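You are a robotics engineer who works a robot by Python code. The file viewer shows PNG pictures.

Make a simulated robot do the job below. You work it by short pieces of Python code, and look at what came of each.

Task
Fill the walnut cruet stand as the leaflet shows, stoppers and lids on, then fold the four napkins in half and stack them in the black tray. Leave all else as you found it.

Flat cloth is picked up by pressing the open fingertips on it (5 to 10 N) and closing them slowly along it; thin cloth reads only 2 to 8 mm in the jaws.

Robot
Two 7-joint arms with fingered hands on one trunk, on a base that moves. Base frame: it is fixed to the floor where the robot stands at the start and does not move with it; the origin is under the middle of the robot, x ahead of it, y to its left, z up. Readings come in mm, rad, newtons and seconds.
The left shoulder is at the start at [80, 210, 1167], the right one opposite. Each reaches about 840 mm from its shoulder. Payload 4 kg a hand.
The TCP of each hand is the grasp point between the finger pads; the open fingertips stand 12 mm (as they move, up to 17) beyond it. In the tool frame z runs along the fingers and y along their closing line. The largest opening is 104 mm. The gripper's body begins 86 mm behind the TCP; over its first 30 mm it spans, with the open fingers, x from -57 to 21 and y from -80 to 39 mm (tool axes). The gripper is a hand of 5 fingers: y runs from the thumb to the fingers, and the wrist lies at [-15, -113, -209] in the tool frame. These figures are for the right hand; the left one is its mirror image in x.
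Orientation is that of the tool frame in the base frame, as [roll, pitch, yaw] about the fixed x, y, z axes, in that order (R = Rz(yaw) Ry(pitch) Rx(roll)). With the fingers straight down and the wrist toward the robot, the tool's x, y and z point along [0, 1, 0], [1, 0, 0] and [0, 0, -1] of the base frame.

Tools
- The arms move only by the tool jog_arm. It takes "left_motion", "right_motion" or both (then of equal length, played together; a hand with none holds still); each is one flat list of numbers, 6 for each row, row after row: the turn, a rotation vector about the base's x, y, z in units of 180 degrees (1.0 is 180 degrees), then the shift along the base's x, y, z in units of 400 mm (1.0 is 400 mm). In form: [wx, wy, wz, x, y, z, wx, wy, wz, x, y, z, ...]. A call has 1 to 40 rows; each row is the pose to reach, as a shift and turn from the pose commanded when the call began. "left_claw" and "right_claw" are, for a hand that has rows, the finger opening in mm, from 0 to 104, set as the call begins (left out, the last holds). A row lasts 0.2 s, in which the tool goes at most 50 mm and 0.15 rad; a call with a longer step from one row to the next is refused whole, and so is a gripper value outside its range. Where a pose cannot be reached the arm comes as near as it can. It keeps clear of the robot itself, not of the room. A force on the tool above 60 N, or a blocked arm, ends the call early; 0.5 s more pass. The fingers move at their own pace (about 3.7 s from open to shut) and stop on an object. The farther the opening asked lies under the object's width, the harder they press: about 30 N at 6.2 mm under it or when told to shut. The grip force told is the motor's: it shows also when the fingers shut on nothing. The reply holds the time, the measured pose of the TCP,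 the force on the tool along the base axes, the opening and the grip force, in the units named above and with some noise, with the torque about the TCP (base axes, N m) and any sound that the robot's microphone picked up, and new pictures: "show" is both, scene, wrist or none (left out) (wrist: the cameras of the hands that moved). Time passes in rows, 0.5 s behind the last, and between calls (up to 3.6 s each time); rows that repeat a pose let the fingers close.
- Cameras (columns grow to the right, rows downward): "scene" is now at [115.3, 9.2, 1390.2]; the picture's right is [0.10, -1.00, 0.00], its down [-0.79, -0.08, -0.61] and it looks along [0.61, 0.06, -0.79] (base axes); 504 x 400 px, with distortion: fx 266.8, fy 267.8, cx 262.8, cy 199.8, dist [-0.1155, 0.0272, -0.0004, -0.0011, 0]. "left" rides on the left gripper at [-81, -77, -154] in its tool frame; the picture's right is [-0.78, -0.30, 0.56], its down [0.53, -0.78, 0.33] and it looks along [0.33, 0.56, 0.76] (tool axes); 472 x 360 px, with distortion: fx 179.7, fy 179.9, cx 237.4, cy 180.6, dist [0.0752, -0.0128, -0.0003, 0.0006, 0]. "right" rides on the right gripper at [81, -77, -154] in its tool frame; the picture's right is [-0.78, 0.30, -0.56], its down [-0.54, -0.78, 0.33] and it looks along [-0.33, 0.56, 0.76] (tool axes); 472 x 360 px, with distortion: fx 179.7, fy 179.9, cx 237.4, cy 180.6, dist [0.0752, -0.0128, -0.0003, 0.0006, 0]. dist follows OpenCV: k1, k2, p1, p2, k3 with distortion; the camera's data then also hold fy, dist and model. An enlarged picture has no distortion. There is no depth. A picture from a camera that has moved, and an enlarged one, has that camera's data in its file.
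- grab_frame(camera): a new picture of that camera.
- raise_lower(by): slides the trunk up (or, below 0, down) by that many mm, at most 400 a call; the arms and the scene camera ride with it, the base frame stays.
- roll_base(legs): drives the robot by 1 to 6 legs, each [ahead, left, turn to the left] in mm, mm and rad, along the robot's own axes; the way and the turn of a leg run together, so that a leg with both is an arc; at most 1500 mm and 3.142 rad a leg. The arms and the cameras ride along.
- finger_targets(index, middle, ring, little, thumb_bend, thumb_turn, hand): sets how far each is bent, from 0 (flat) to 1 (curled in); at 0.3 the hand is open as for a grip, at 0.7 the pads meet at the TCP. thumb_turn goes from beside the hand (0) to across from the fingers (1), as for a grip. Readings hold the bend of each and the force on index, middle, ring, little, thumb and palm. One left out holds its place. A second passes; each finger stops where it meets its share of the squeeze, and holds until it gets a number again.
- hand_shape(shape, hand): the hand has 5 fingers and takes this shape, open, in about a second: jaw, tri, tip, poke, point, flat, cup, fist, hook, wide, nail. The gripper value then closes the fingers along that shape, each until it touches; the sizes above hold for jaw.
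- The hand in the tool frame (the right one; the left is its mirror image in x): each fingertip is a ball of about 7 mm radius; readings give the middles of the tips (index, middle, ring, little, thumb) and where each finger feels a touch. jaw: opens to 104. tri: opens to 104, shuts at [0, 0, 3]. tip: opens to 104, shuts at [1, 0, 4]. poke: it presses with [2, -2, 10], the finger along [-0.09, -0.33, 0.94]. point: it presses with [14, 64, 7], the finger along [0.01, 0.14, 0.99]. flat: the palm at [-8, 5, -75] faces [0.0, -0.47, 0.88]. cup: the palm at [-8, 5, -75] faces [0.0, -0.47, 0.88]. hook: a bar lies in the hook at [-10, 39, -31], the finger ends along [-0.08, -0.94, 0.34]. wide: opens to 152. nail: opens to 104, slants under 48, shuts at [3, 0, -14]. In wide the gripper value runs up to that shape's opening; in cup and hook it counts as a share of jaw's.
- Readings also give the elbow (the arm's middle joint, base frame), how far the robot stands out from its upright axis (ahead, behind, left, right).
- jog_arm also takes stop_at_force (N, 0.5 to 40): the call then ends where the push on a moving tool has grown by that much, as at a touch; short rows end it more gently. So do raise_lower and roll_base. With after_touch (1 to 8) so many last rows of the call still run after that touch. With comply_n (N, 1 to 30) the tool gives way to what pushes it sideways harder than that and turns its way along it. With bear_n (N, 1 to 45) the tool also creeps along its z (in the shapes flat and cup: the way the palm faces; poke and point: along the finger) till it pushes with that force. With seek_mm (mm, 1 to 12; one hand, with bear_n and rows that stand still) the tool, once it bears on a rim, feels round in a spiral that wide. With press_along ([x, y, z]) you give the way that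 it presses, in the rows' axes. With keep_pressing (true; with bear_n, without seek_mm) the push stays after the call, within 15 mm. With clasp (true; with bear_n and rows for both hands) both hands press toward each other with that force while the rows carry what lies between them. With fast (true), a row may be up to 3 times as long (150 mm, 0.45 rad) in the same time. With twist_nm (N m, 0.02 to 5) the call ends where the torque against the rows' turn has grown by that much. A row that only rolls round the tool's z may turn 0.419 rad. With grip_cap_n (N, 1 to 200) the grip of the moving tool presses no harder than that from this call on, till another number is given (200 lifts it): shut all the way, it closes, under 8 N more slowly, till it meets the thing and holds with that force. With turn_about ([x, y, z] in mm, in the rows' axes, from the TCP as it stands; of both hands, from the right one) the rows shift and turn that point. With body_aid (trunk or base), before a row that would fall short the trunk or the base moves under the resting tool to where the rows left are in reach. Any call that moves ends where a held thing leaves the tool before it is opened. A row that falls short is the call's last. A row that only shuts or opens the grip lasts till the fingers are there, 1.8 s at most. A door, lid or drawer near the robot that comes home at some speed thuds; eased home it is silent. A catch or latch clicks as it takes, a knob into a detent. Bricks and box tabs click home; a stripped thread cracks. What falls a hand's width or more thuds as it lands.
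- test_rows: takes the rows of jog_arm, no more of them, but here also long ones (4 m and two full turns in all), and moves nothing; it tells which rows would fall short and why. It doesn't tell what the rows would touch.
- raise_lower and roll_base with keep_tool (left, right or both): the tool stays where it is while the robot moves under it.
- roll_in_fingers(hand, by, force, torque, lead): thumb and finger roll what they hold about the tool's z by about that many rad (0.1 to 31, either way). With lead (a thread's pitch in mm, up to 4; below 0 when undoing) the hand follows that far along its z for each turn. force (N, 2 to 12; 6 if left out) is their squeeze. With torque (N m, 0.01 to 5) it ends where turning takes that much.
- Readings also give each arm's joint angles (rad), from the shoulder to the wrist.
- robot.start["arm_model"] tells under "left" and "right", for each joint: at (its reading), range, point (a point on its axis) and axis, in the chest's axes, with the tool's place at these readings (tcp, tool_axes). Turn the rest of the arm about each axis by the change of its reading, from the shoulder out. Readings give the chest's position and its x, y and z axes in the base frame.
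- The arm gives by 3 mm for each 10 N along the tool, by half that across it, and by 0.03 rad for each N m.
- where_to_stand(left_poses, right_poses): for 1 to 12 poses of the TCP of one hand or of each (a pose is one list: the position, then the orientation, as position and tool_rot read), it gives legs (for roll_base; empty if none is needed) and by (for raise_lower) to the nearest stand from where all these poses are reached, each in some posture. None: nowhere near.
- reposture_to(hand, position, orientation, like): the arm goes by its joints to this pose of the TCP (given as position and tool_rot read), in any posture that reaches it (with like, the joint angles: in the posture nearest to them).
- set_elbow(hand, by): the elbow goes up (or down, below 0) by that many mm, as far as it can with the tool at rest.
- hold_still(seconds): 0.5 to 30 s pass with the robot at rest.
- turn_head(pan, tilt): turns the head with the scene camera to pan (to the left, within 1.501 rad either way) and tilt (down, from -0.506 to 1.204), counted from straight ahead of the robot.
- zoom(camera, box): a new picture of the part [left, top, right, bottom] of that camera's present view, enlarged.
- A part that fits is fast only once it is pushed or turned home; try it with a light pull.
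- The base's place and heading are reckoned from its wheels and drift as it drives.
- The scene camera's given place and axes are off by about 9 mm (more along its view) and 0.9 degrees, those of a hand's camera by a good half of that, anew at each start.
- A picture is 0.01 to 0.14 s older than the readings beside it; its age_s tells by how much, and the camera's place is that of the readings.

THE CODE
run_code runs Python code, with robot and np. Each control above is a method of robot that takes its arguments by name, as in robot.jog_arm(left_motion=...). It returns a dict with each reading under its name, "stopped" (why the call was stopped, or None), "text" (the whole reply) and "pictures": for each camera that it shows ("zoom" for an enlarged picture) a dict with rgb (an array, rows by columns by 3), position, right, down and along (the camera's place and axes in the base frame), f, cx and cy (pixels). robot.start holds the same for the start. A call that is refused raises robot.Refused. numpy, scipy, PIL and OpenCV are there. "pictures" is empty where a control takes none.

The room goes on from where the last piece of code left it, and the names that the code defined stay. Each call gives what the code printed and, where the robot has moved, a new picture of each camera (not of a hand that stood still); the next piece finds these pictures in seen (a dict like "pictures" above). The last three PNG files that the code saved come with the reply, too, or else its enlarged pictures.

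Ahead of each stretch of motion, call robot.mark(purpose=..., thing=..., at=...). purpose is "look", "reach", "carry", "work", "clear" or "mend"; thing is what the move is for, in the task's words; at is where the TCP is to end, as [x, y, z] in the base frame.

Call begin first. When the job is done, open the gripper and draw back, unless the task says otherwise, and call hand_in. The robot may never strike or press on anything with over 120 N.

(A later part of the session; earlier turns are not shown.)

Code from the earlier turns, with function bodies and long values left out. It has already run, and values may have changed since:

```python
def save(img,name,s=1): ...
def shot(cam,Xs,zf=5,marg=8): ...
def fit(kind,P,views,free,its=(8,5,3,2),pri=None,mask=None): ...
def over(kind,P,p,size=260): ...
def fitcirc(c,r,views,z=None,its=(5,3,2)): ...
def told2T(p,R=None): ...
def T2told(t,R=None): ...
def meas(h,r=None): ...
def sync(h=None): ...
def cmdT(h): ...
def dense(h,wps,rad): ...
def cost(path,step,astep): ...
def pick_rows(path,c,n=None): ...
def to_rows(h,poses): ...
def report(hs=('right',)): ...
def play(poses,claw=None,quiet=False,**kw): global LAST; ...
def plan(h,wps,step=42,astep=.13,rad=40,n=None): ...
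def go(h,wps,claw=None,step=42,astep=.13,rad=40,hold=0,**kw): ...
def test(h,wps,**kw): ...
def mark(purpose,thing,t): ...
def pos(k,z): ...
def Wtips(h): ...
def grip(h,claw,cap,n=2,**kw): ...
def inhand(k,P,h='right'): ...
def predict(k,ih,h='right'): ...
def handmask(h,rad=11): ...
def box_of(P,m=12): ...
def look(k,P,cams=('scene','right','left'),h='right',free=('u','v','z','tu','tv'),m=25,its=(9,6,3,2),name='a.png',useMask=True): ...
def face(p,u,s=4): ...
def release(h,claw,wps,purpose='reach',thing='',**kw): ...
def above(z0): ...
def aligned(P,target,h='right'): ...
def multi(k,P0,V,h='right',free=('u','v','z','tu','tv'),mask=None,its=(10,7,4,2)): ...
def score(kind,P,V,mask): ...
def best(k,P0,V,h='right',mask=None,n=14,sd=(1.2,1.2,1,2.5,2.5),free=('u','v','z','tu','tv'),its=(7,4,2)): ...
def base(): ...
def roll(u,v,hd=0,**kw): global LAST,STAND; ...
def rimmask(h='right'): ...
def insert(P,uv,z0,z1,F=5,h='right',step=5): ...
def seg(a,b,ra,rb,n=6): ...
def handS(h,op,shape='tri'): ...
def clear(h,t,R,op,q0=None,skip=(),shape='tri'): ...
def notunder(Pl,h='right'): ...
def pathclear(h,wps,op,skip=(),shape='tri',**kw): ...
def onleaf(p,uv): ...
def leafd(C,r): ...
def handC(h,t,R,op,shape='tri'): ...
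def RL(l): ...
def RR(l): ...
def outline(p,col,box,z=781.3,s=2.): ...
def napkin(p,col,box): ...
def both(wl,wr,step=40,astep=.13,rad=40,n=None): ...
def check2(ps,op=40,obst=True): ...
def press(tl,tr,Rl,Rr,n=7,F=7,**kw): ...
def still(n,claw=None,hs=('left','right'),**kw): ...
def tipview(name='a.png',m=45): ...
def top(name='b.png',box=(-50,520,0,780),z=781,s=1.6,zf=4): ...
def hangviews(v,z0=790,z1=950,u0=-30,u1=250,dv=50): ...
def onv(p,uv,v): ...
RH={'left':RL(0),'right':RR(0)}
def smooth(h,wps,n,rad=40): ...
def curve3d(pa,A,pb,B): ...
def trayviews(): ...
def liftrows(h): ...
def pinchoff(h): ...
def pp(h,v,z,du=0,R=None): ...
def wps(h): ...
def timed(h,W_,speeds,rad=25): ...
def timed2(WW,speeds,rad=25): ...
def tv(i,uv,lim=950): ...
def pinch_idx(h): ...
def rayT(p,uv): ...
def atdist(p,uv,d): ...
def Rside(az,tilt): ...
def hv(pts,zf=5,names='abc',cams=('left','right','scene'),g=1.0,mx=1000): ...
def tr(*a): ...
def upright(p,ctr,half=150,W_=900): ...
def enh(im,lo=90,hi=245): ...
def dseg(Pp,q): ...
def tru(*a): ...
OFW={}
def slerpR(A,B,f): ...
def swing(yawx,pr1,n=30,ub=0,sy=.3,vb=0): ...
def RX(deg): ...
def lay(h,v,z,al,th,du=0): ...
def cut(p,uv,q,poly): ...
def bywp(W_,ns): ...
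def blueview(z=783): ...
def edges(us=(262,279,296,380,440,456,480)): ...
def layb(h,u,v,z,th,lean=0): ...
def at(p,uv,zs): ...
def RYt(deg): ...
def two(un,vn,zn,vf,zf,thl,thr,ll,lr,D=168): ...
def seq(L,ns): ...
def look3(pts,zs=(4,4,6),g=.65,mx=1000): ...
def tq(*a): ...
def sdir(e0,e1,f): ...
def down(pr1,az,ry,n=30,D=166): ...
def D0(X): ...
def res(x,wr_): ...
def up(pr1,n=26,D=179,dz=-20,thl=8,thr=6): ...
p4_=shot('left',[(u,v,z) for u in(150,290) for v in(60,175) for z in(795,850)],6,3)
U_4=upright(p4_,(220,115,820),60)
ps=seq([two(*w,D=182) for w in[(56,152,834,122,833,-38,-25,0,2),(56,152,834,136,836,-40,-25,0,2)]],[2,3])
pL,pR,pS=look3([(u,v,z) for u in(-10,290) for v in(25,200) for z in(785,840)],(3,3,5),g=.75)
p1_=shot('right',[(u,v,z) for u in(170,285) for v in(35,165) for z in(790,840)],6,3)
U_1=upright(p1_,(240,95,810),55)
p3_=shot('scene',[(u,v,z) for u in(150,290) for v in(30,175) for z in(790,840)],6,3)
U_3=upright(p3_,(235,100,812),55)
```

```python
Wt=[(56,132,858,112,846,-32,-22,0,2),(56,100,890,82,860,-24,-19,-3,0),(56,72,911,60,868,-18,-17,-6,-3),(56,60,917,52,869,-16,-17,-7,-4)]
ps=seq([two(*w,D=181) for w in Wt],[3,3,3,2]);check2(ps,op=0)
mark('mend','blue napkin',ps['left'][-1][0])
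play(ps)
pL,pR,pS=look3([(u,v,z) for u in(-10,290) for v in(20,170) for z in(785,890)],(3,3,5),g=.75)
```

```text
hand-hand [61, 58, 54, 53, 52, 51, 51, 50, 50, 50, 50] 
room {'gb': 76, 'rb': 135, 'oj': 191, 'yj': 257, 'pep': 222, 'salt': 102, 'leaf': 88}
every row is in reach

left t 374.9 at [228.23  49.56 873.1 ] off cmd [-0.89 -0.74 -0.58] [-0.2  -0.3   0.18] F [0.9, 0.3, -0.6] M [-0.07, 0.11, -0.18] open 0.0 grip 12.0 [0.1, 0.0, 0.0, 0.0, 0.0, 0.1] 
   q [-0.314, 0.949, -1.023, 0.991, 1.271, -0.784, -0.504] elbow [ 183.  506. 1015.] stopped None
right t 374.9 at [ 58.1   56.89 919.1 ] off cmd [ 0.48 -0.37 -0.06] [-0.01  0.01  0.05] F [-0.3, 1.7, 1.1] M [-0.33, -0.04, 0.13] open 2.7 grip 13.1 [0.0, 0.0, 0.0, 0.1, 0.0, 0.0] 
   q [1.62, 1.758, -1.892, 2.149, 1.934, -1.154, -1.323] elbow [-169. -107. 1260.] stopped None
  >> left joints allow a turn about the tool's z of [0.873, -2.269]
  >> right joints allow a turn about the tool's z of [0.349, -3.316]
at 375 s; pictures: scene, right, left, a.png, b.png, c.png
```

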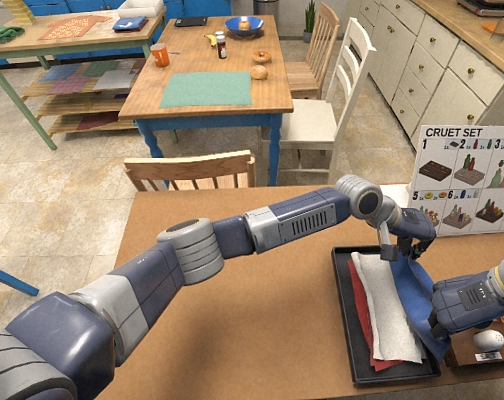

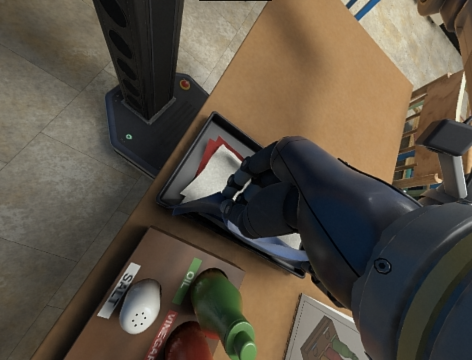

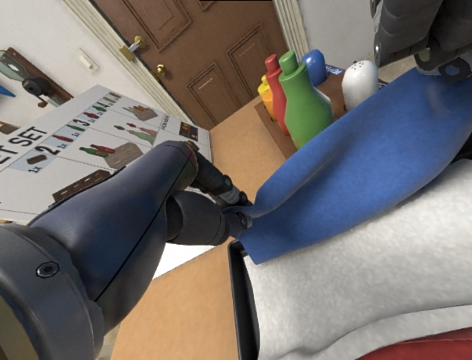

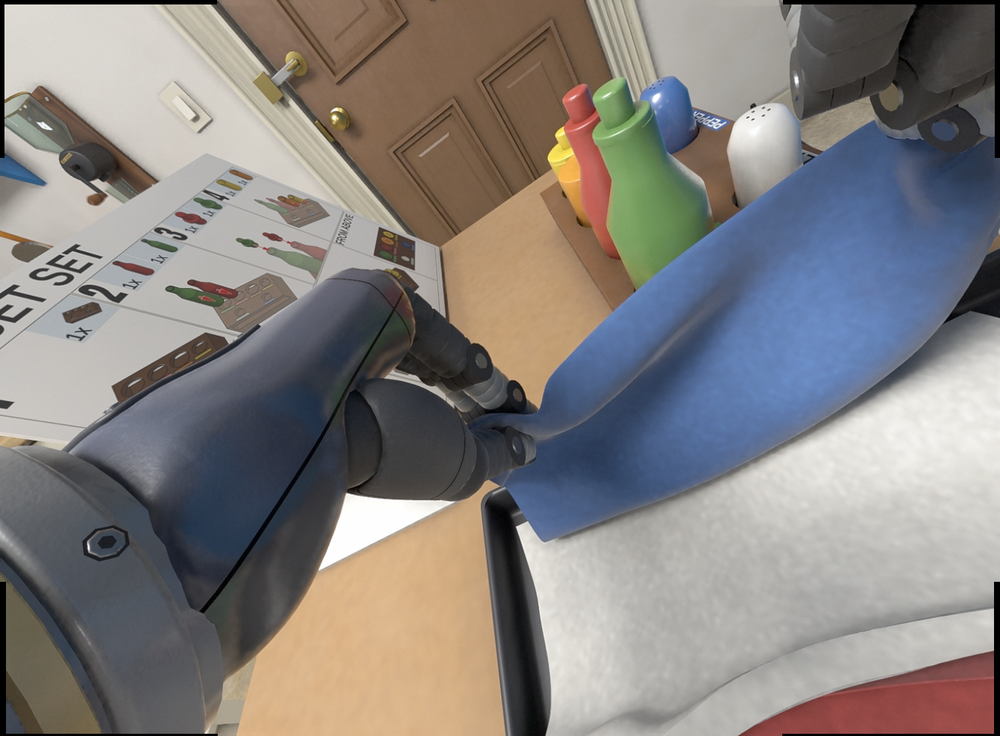

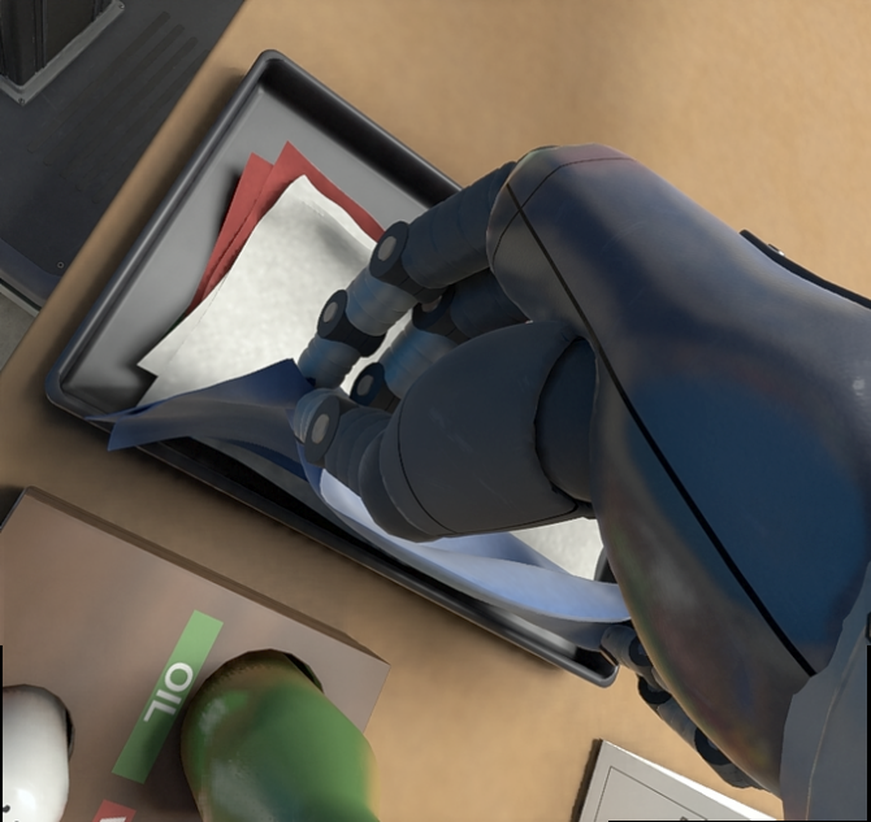

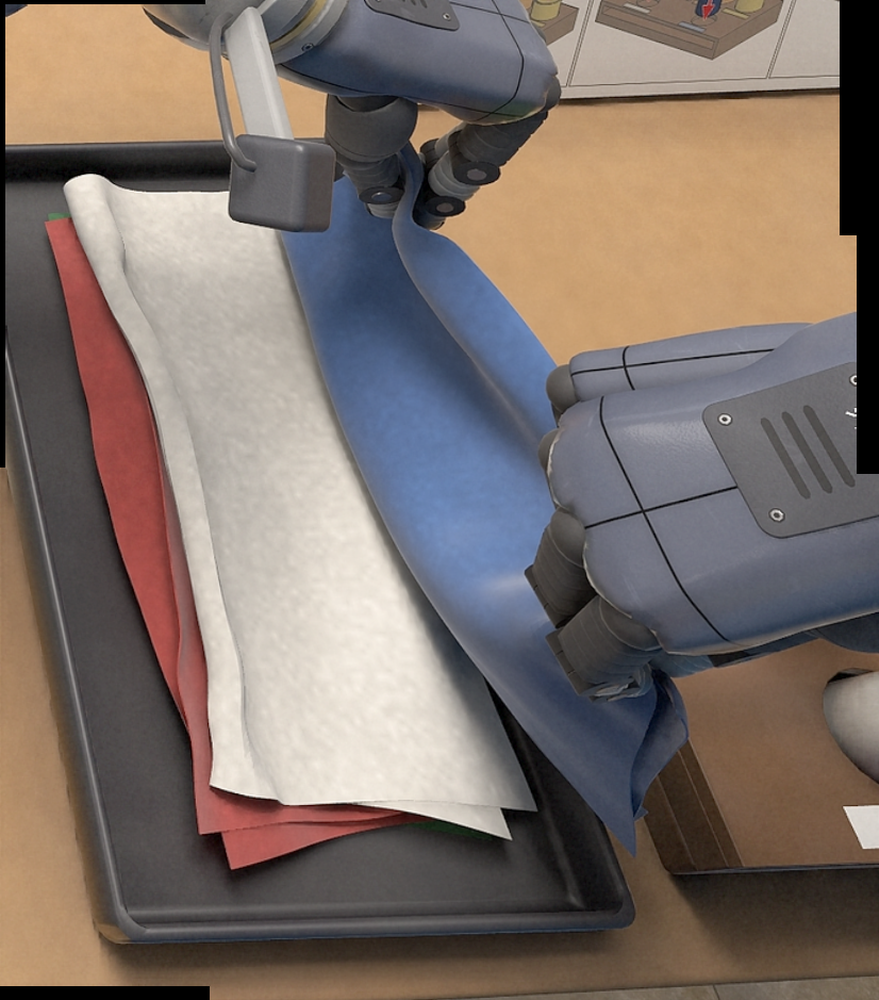

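```python
print('near bottom',tq((pR,(85,417)),(pS,(636,858))),'near top',tq((pR,(108,450)),(pS,(648,815))))
print('belly far end',at(pL,(545,541),(800,810,820)))
p1_=shot('right',[(u,v,z) for u in(40,285) for v in(20,90) for z in(790,850)],6,3);U_1=upright(p1_,(170,50,815),75);save(255*(U_1[0]/255.)**.7,'b.png')
p4_=shot('left',[(u,v,z) for u in(200,290) for v in(20,110) for z in(785,870)],6,3);U_4=upright(p4_,(250,60,825),50);save(255*(U_4[0]/255.)**.7,'a.png')
```

```text
near bottom (array([  5. ,  31.7, 817.2]), [0.3, 0.3]) near top (array([ 17.2,  25.1, 823. ]), [0.7, 0.7])
belly far end [[252.0, 68.0, 800.0], [248.0, 73.0, 810.0], [244.0, 78.0, 820.0]]
at 375 s; pictures: b.png, a.png
```

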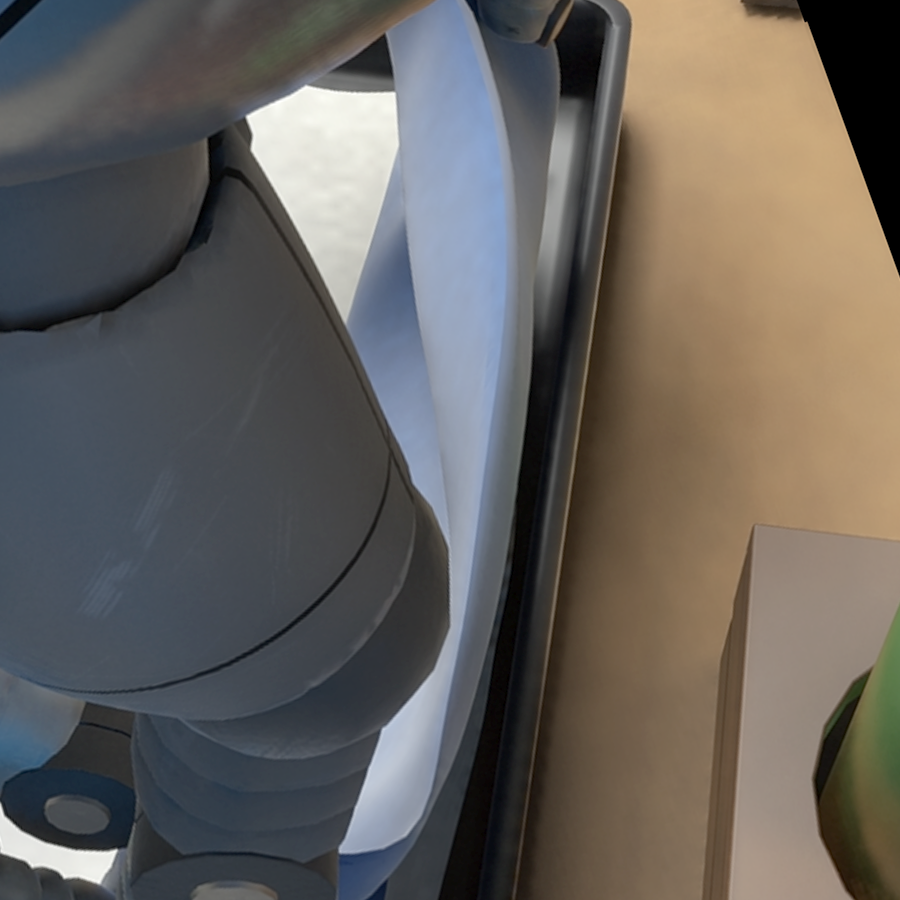

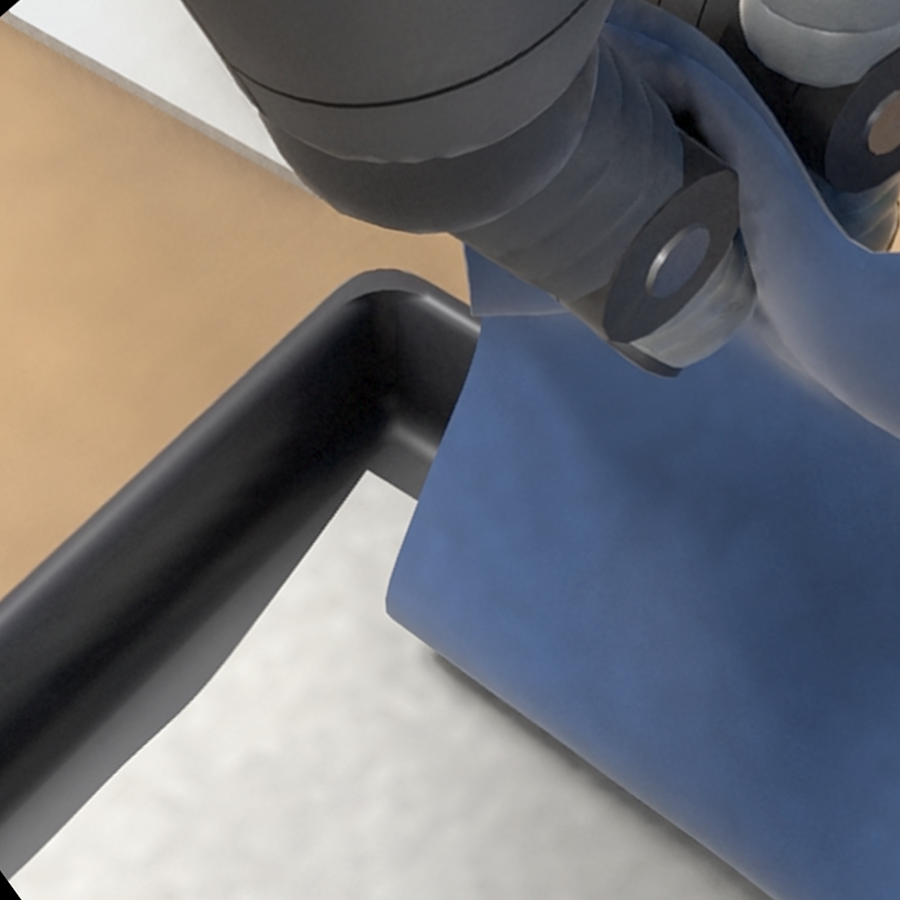

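```python
Wt=[(58,65,906,53,857,-17,-17,-7,-4),(59,88,889,68,848,-23,-19,-5,-2),(59,120,864,88,836,-30,-22,-2,0),(58,148,838,104,826,-35,-25,0,2)]
ps=seq([two(*w,D=181) for w in Wt],[2,3,3,3]);check2(ps,op=0)
mark('work','blue napkin',ps['left'][-1][0])
play(ps)
pL,pR,pS=look3([(u,v,z) for u in(-10,290) for v in(25,200) for z in(785,840)],(3,3,5),g=.75)
```

```text
hand-hand [49, 48, 49, 49, 49, 47, 45, 43, 40, 36, 33] 
room {'gb': 75, 'rb': 136, 'oj': 191, 'yj': 257, 'pep': 223, 'salt': 102, 'leaf': 82}
every row is in reach

left t 377.6 at [231.11 104.24 830.5 ] off cmd [-0.35  0.42 -0.33] [0.02 0.   0.4 ] F [2.1, 0.0, 0.8] M [0.2, -0.16, -0.29] open 0.0 grip 12.1 [0.1, 0.0, 0.0, 0.0, 0.0, 0.0] 
   q [-0.04, 0.534, -0.983, 1.203, 1.473, -0.557, -1.129] elbow [105. 585. 934.] stopped None
right t 377.6 at [ 58.96 145.47 840.6 ] off cmd [-0.52 -0.19 -0.07] [ 0.17 -0.02 -0.12] F [1.4, 1.0, 1.1] M [-0.06, 0.19, 0.02] open 2.6 grip 13.1 [0.0, 0.0, 0.1, 0.0, 0.0, 0.0] 
   q [1.241, 1.522, -2.229, 2.314, 1.145, -0.944, -0.564] elbow [ -53. -119. 1195.] stopped None
  >> left joints allow a turn about the tool's z of [2.443, -0.175]
  >> right joints allow a turn about the tool's z of [0.698, -3.84]
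at 378 s; pictures: scene, right, left, a.png, b.png, c.png
```

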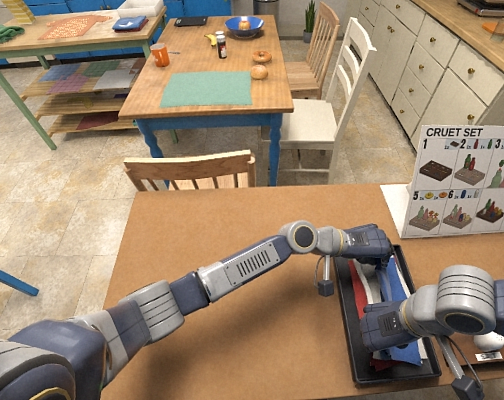

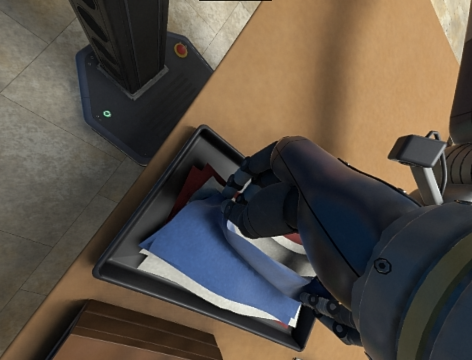

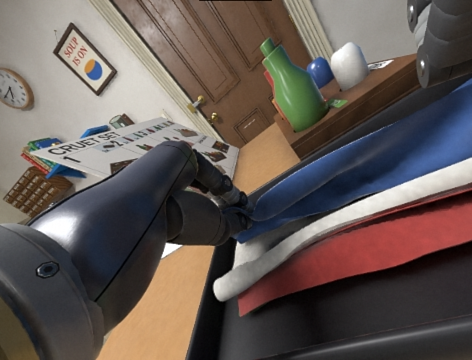

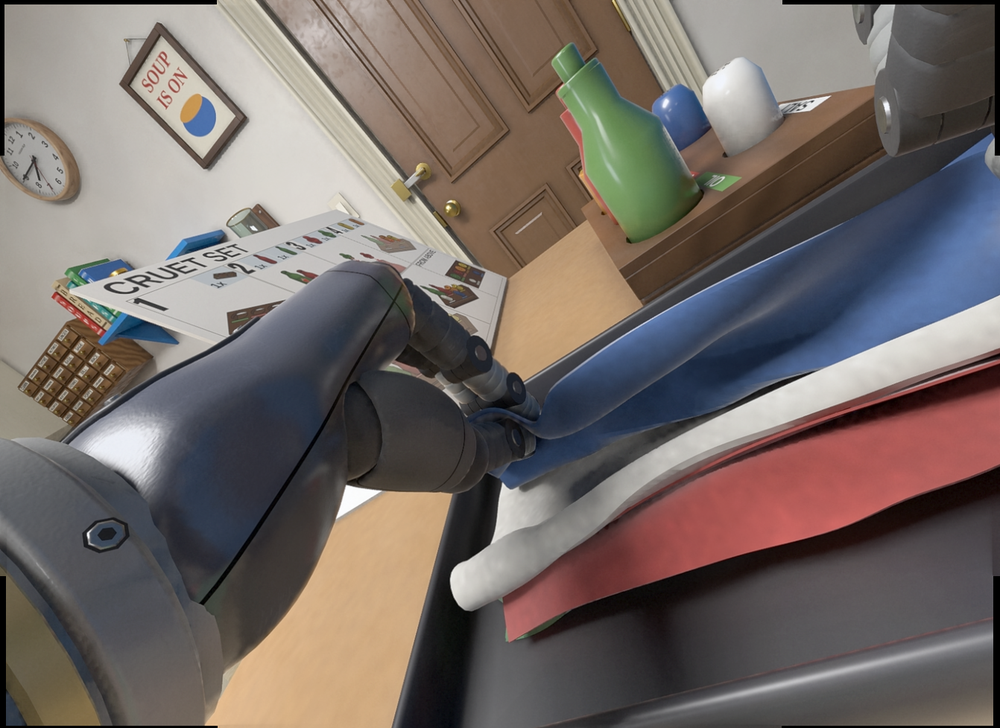

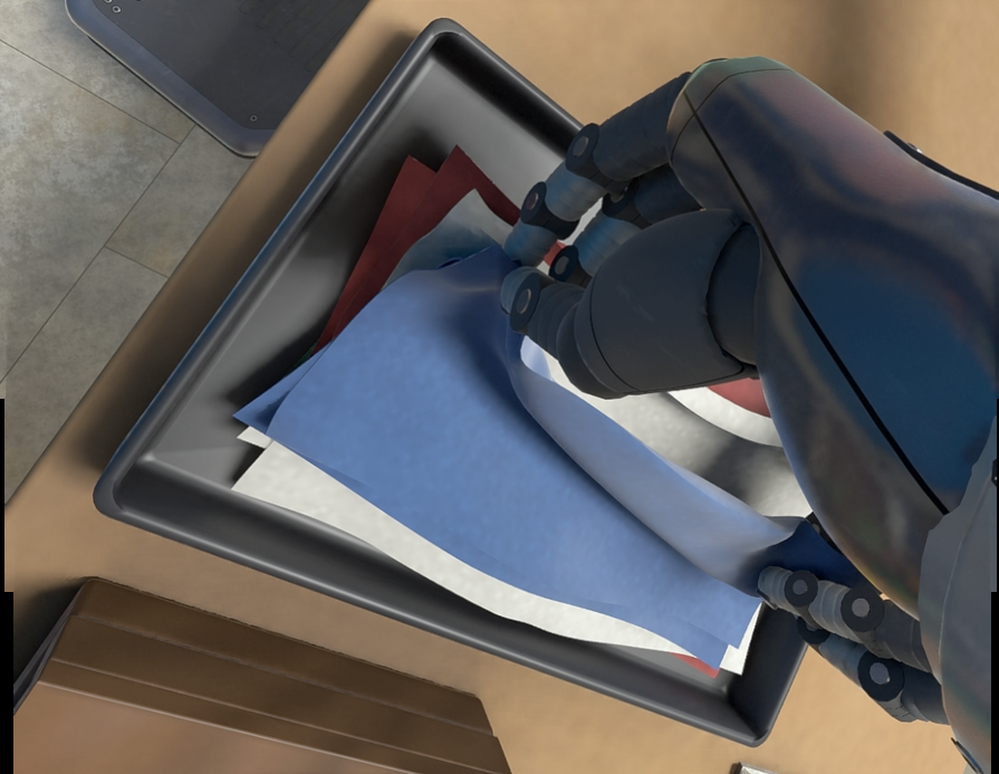

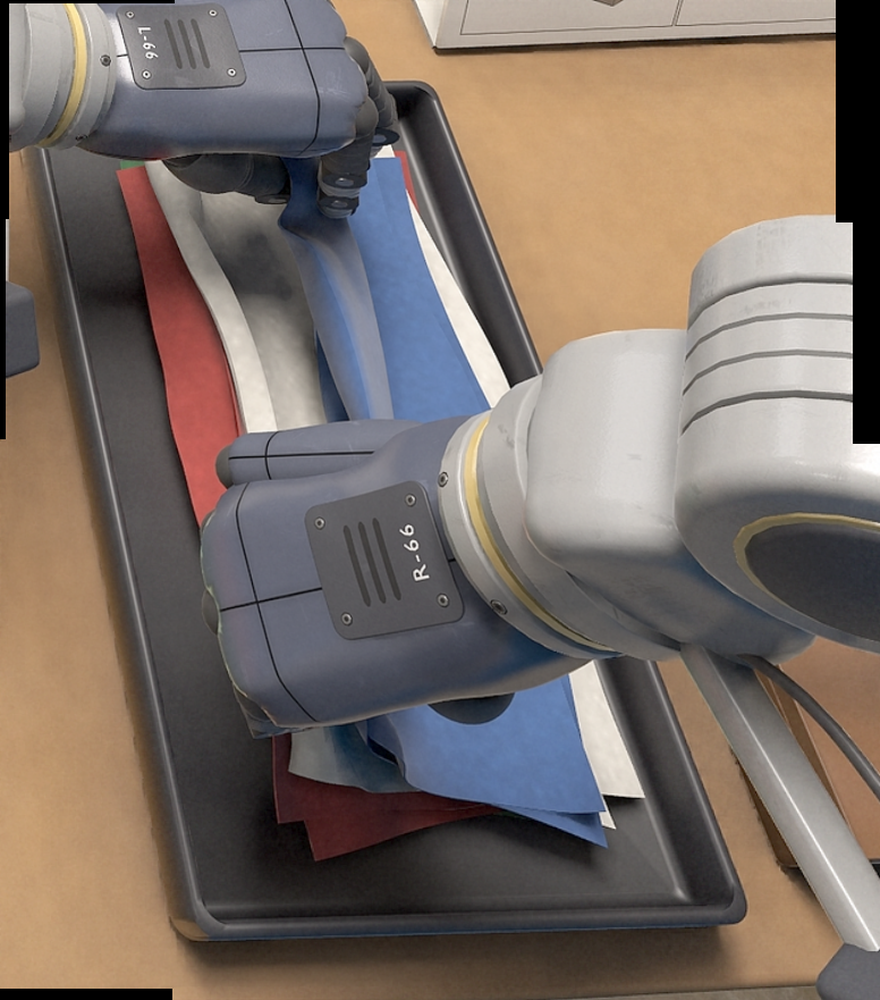

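```python
w=two(58,149,833,112,828,-38,-26,0,2,D=182);ps=seq([w],[2])
play(ps,quiet=True)
(tl,Rl),(tr_,Rr)=cmdT('left'),cmdT('right')
offL=[(0,1,2),(0,2,5),(0,3,7),(0,4,9),(0,13,15),(0,27,24),(0,45,37),(0,64,56),(0,80,76),(0,88,86)]
offR=[(0,0,1),(0,1,3),(0,1,5),(0,1,5),(0,5,12),(0,12,24),(0,24,40),(0,40,56),(0,54,68),(0,62,73)]
fr=[0,0,0,0,0,0,.1,.3,.5,.6]
psD={'left':[(tl+o,slerpR(Rl,RH['left'],f)) for o,f in zip(offL,fr)],'right':[(tr_+o,slerpR(Rr,RH['right'],f)) for o,f in zip(offR,fr)]}
check2(psD,op=30)
mark('clear','blue napkin',psD['right'][-1][0])
play(psD,claw={'left':30,'right':26})
pL,pR,pS=look3([(u,v,z) for u in(-10,290) for v in(25,210) for z in(785,840)],(4,4,5),g=.75)
```

```text
hand-hand [43, 43, 44, 45, 49, 55, 58, 57, 58, 59] 
room {'gb': 137, 'rb': 179, 'oj': 240, 'yj': 269, 'pep': 223, 'salt': 168, 'leaf': 114}
every row is in reach

left t 381.0 at [233.93 200.29 918.5 ] off cmd [-0.5   0.23 -0.33] [-0.02 -0.4   0.11] F [0.4, -0.5, -1.0] M [-0.05, -0.22, -0.24] open 31.8 grip 0.1 [0.0, 0.0, 0.0, 0.0, 0.0, 0.0] 
   q [0.185, 0.714, -1.059, 1.642, 1.011, -1.107, -0.422] elbow [150. 621. 965.] stopped None
right t 381.0 at [ 59.89 208.48 908.8 ] off cmd [ 0.41 -0.22  0.09] [-0.18 -0.04  0.29] F [-0.1, 0.7, 2.3] M [0.01, -0.14, -0.12] open 26.1 grip 0.1 [0.1, 0.1, 0.0, 0.1, 0.0, 0.1] 
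   q [1.285, 1.562, -1.937, 2.395, 1.574, -0.949, -0.695] elbow [ -69. -121. 1202.] stopped None
  >> left joints allow a turn about the tool's z of [2.793, -2.094]
  >> right joints allow a turn about the tool's z of [0.349, -4.014]
at 381 s; pictures: scene, right, left, a.png, b.png, c.png
```

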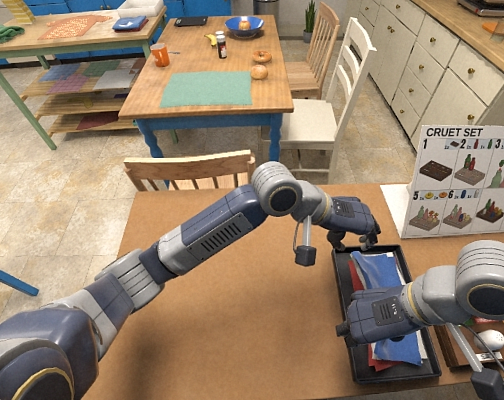

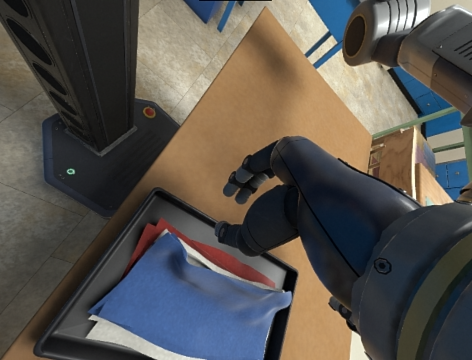

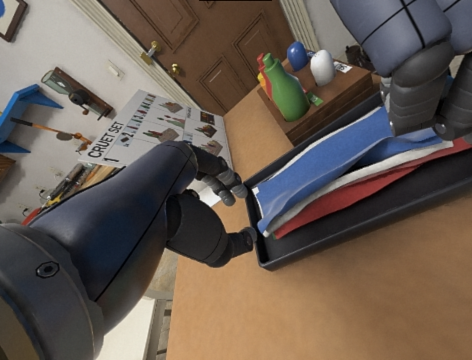

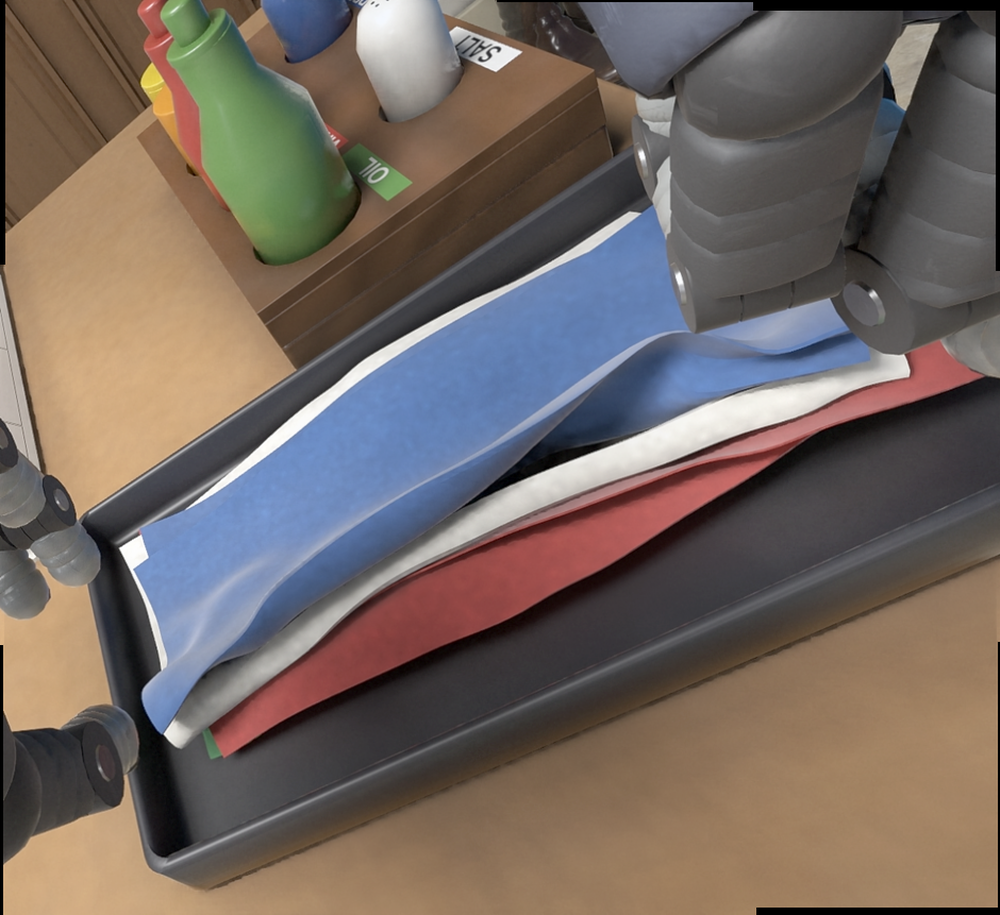

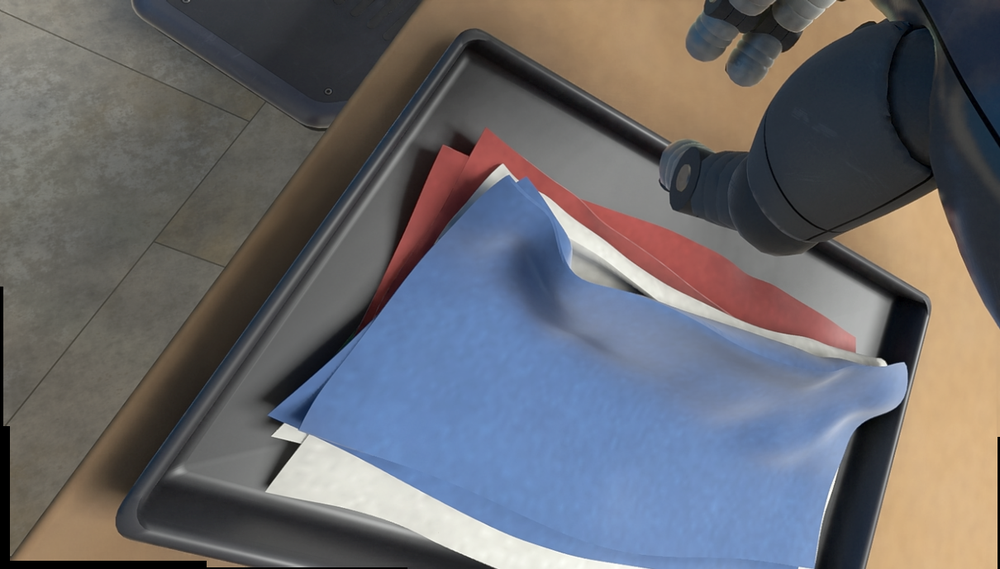

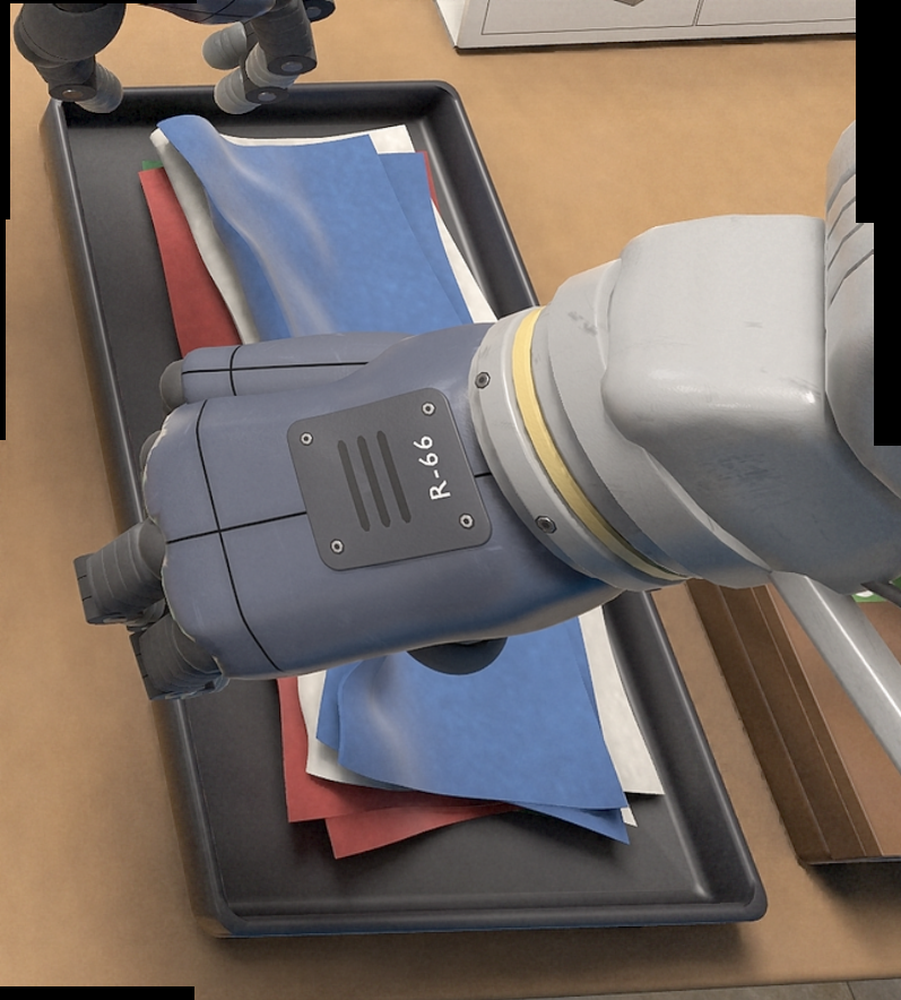

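```python
print('far top',tq((pL,(133,570)),(pS,(367,134))),'far bottom',tq((pL,(140,527)),(pS,(423,153))))
print('near top',tq((pR,(300,429)),(pS,(627,807))),'near bottom',tq((pR,(268,416)),(pS,(629,843))))
print('far crease',tq((pL,(160,733)),(pS,(158,122))),tq((pR,(903,363)),(pS,(158,122))))
print('near crease',tq((pR,(528,177)),(pS,(316,738))),tq((pR,(510,175)),(pS,(338,766))))
poly=np.array([(535,190),(555,220),(570,245),(570,268),(585,283),(640,295),(700,318),(780,347),(850,364)],float)/pR['s']
for uv in[(790,352),(730,342),(675,332),(630,355),(560,402),(480,448),(400,500),(300,570)]:
    e,X=cut(pL,np.array(uv)/pL['s'],pR,poly);print(uv,round(e,1),X.round())
p4_=shot('left',[(u,v,z) for u in(30,200) for v in(90,185) for z in(795,860)],6,3);U_4=upright(p4_,(110,140,822),70);save(255*(U_4[0]/255.)**.7,'a.png')
p1_=shot('right',[(u,v,z) for u in(20,180) for v in(90,185) for z in(795,860)],6,3);U_1=upright(p1_,(95,140,822),65);save(255*(U_1[0]/255.)**.8,'b.png')
```

```text
far top (array([266.1,  69.6, 795. ]), [0.8, 0.8]) far bottom (array([255.5,  49.2, 796.8]), [0.8, 0.8])
near top (array([ 17.7,  67.8, 808.7]), [0.5, 0.5]) near bottom (array([  8.3,  63.7, 794.2]), [0.4, 0.4])
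far crease (array([262.5, 169.7, 820.5]), [1.0, 1.0]) (array([264.1, 169.4, 819.2]), [0.3, 0.3])
near crease (array([ 40. , 168. , 816.1]), [0.6, 0.6]) (array([ 31.7, 165.5, 822.6]), [1.0, 1.0])
(790, 352) 1.1 [ 50. 161. 826.]
(730, 342) 1.2 [ 60. 154. 834.]
(675, 332) 1.0 [ 67. 145. 838.]
(630, 355) 0.0 [ 78. 144. 837.]
(560, 402) 0.6 [100. 147. 839.]
(480, 448) 0.5 [125. 149. 842.]
(400, 500) 0.7 [151. 151. 842.]
(300, 570) 0.4 [188. 155. 842.]
at 381 s; pictures: a.png, b.png
```

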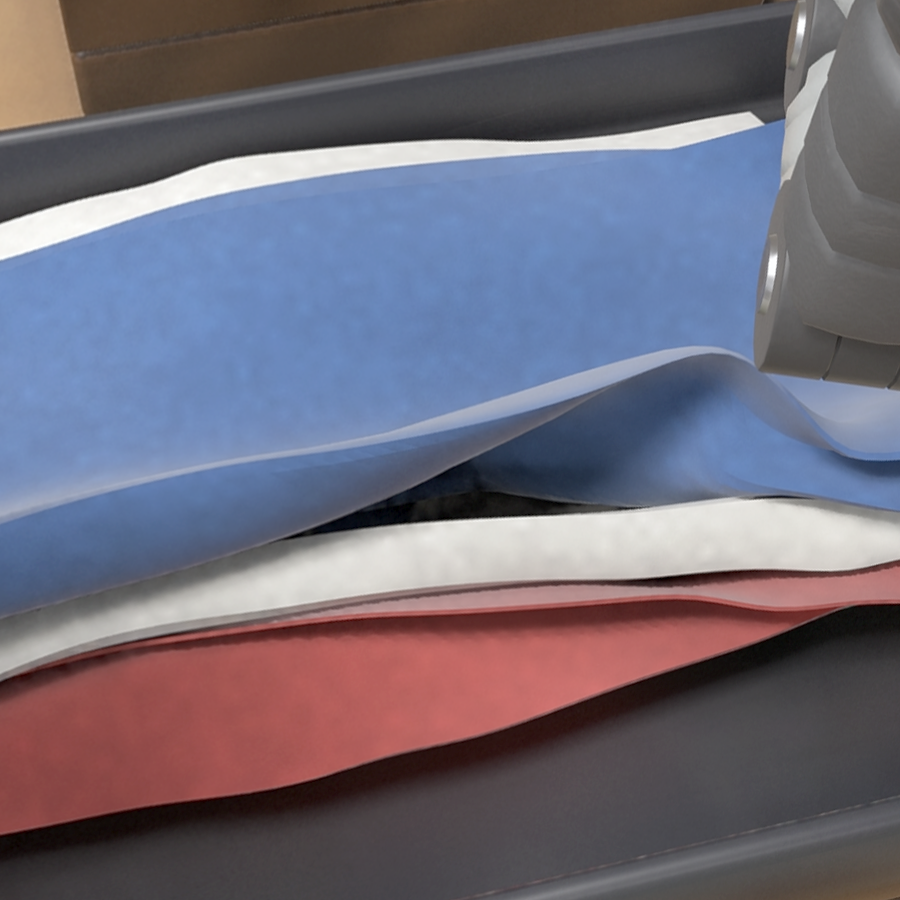

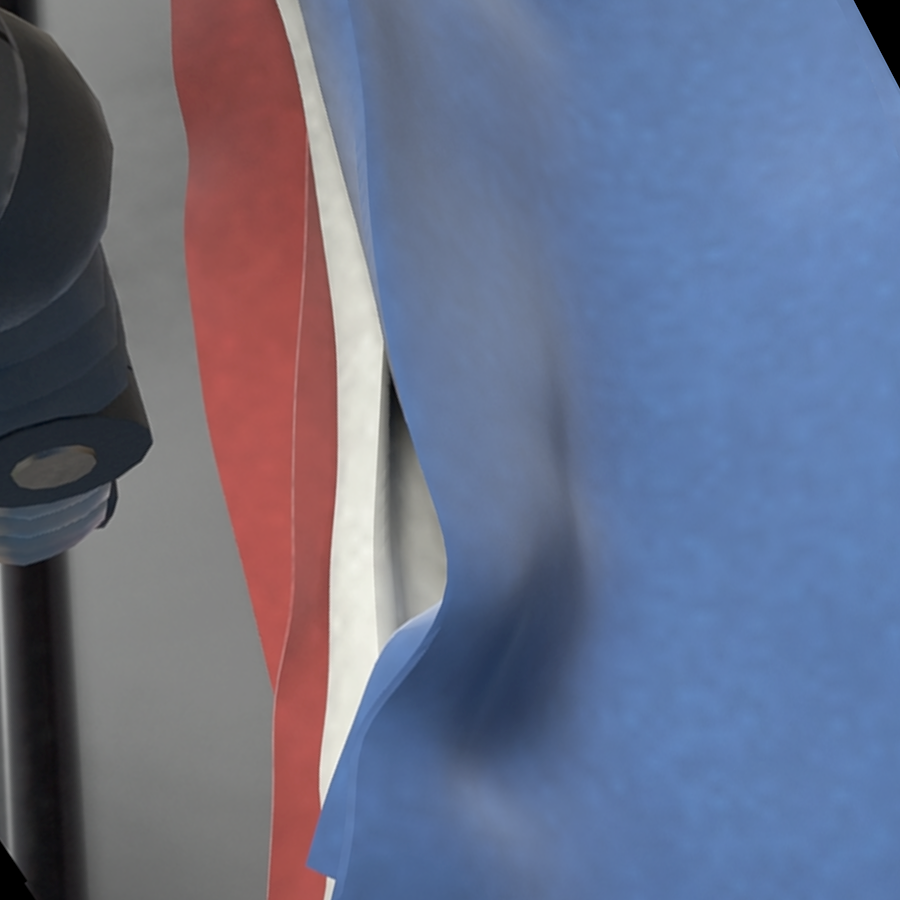

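```python
sync()
Rp=RX(-4)@RH['right']
pr_=smooth('right',[(np.array([88,140,893.]),Rp),(np.array([94,108,862.]),Rp)],8,30)+[(np.array([94,v,z]),Rp) for v,z in((111,850),(116,842),(122,835),(128,830),(129,829),(129,836),(130,852),(134,874),(140,895),(144,903))]
pl_=smooth('left',[(np.array([225,300,945.]),RX(-22)@RH['left'])],10)
pl_+= [pl_[-1]]*(len(pr_)-len(pl_))
psP={'left':pl_,'right':pr_};check2(psP,op=30)
mark('work','blue napkin',[94,129,829])
play(psP)
pL,pR,pS=look3([(u,v,z) for u in(-10,290) for v in(25,210) for z in(785,845)],(6,4,5),g=.75)
```

```text
hand-hand [64, 80, 79, 72, 81, 98, 115, 126, 130, 129, 125, 122, 121, 119, 116, 111, 106, 103] 
room {'gb': 58, 'rb': 114, 'oj': 189, 'yj': 242, 'pep': 204, 'salt': 127, 'leaf': 205}
every row is in reach

left t 385.1 at [225.26 299.8  945.1 ] off cmd [ 0.26 -0.2   0.1 ] [ 0.02 -0.   -0.01] F [1.4, -0.2, -0.6] M [-0.05, -0.15, -0.23] open 31.8 grip 0.0 [0.1, 0.1, 0.1, 0.0, 0.0, 0.0] 
   q [0.602, 0.49, -1.051, 1.908, 1.162, -1.304, -0.672] elbow [ 72. 669. 928.] stopped None
right t 385.1 at [ 93.26 144.48 902.8 ] off cmd [-0.74  0.48 -0.2 ] [ 0.18  0.11 -0.03] F [0.1, 0.1, 0.0] M [0.21, -0.05, -0.03] open 26.1 grip 0.0 [0.0, 0.1, 0.0, 0.0, 0.0, 0.0] 
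   q [1.501, 1.513, -1.895, 2.136, 1.904, -1.082, -1.243] elbow [-135. -120. 1187.] stopped None
  >> left joints allow a turn about the tool's z of [2.967, -1.92]
  >> right joints allow a turn about the tool's z of [1.047, -3.316]
at 385 s; pictures: scene, right, left, a.png, b.png, c.png
```

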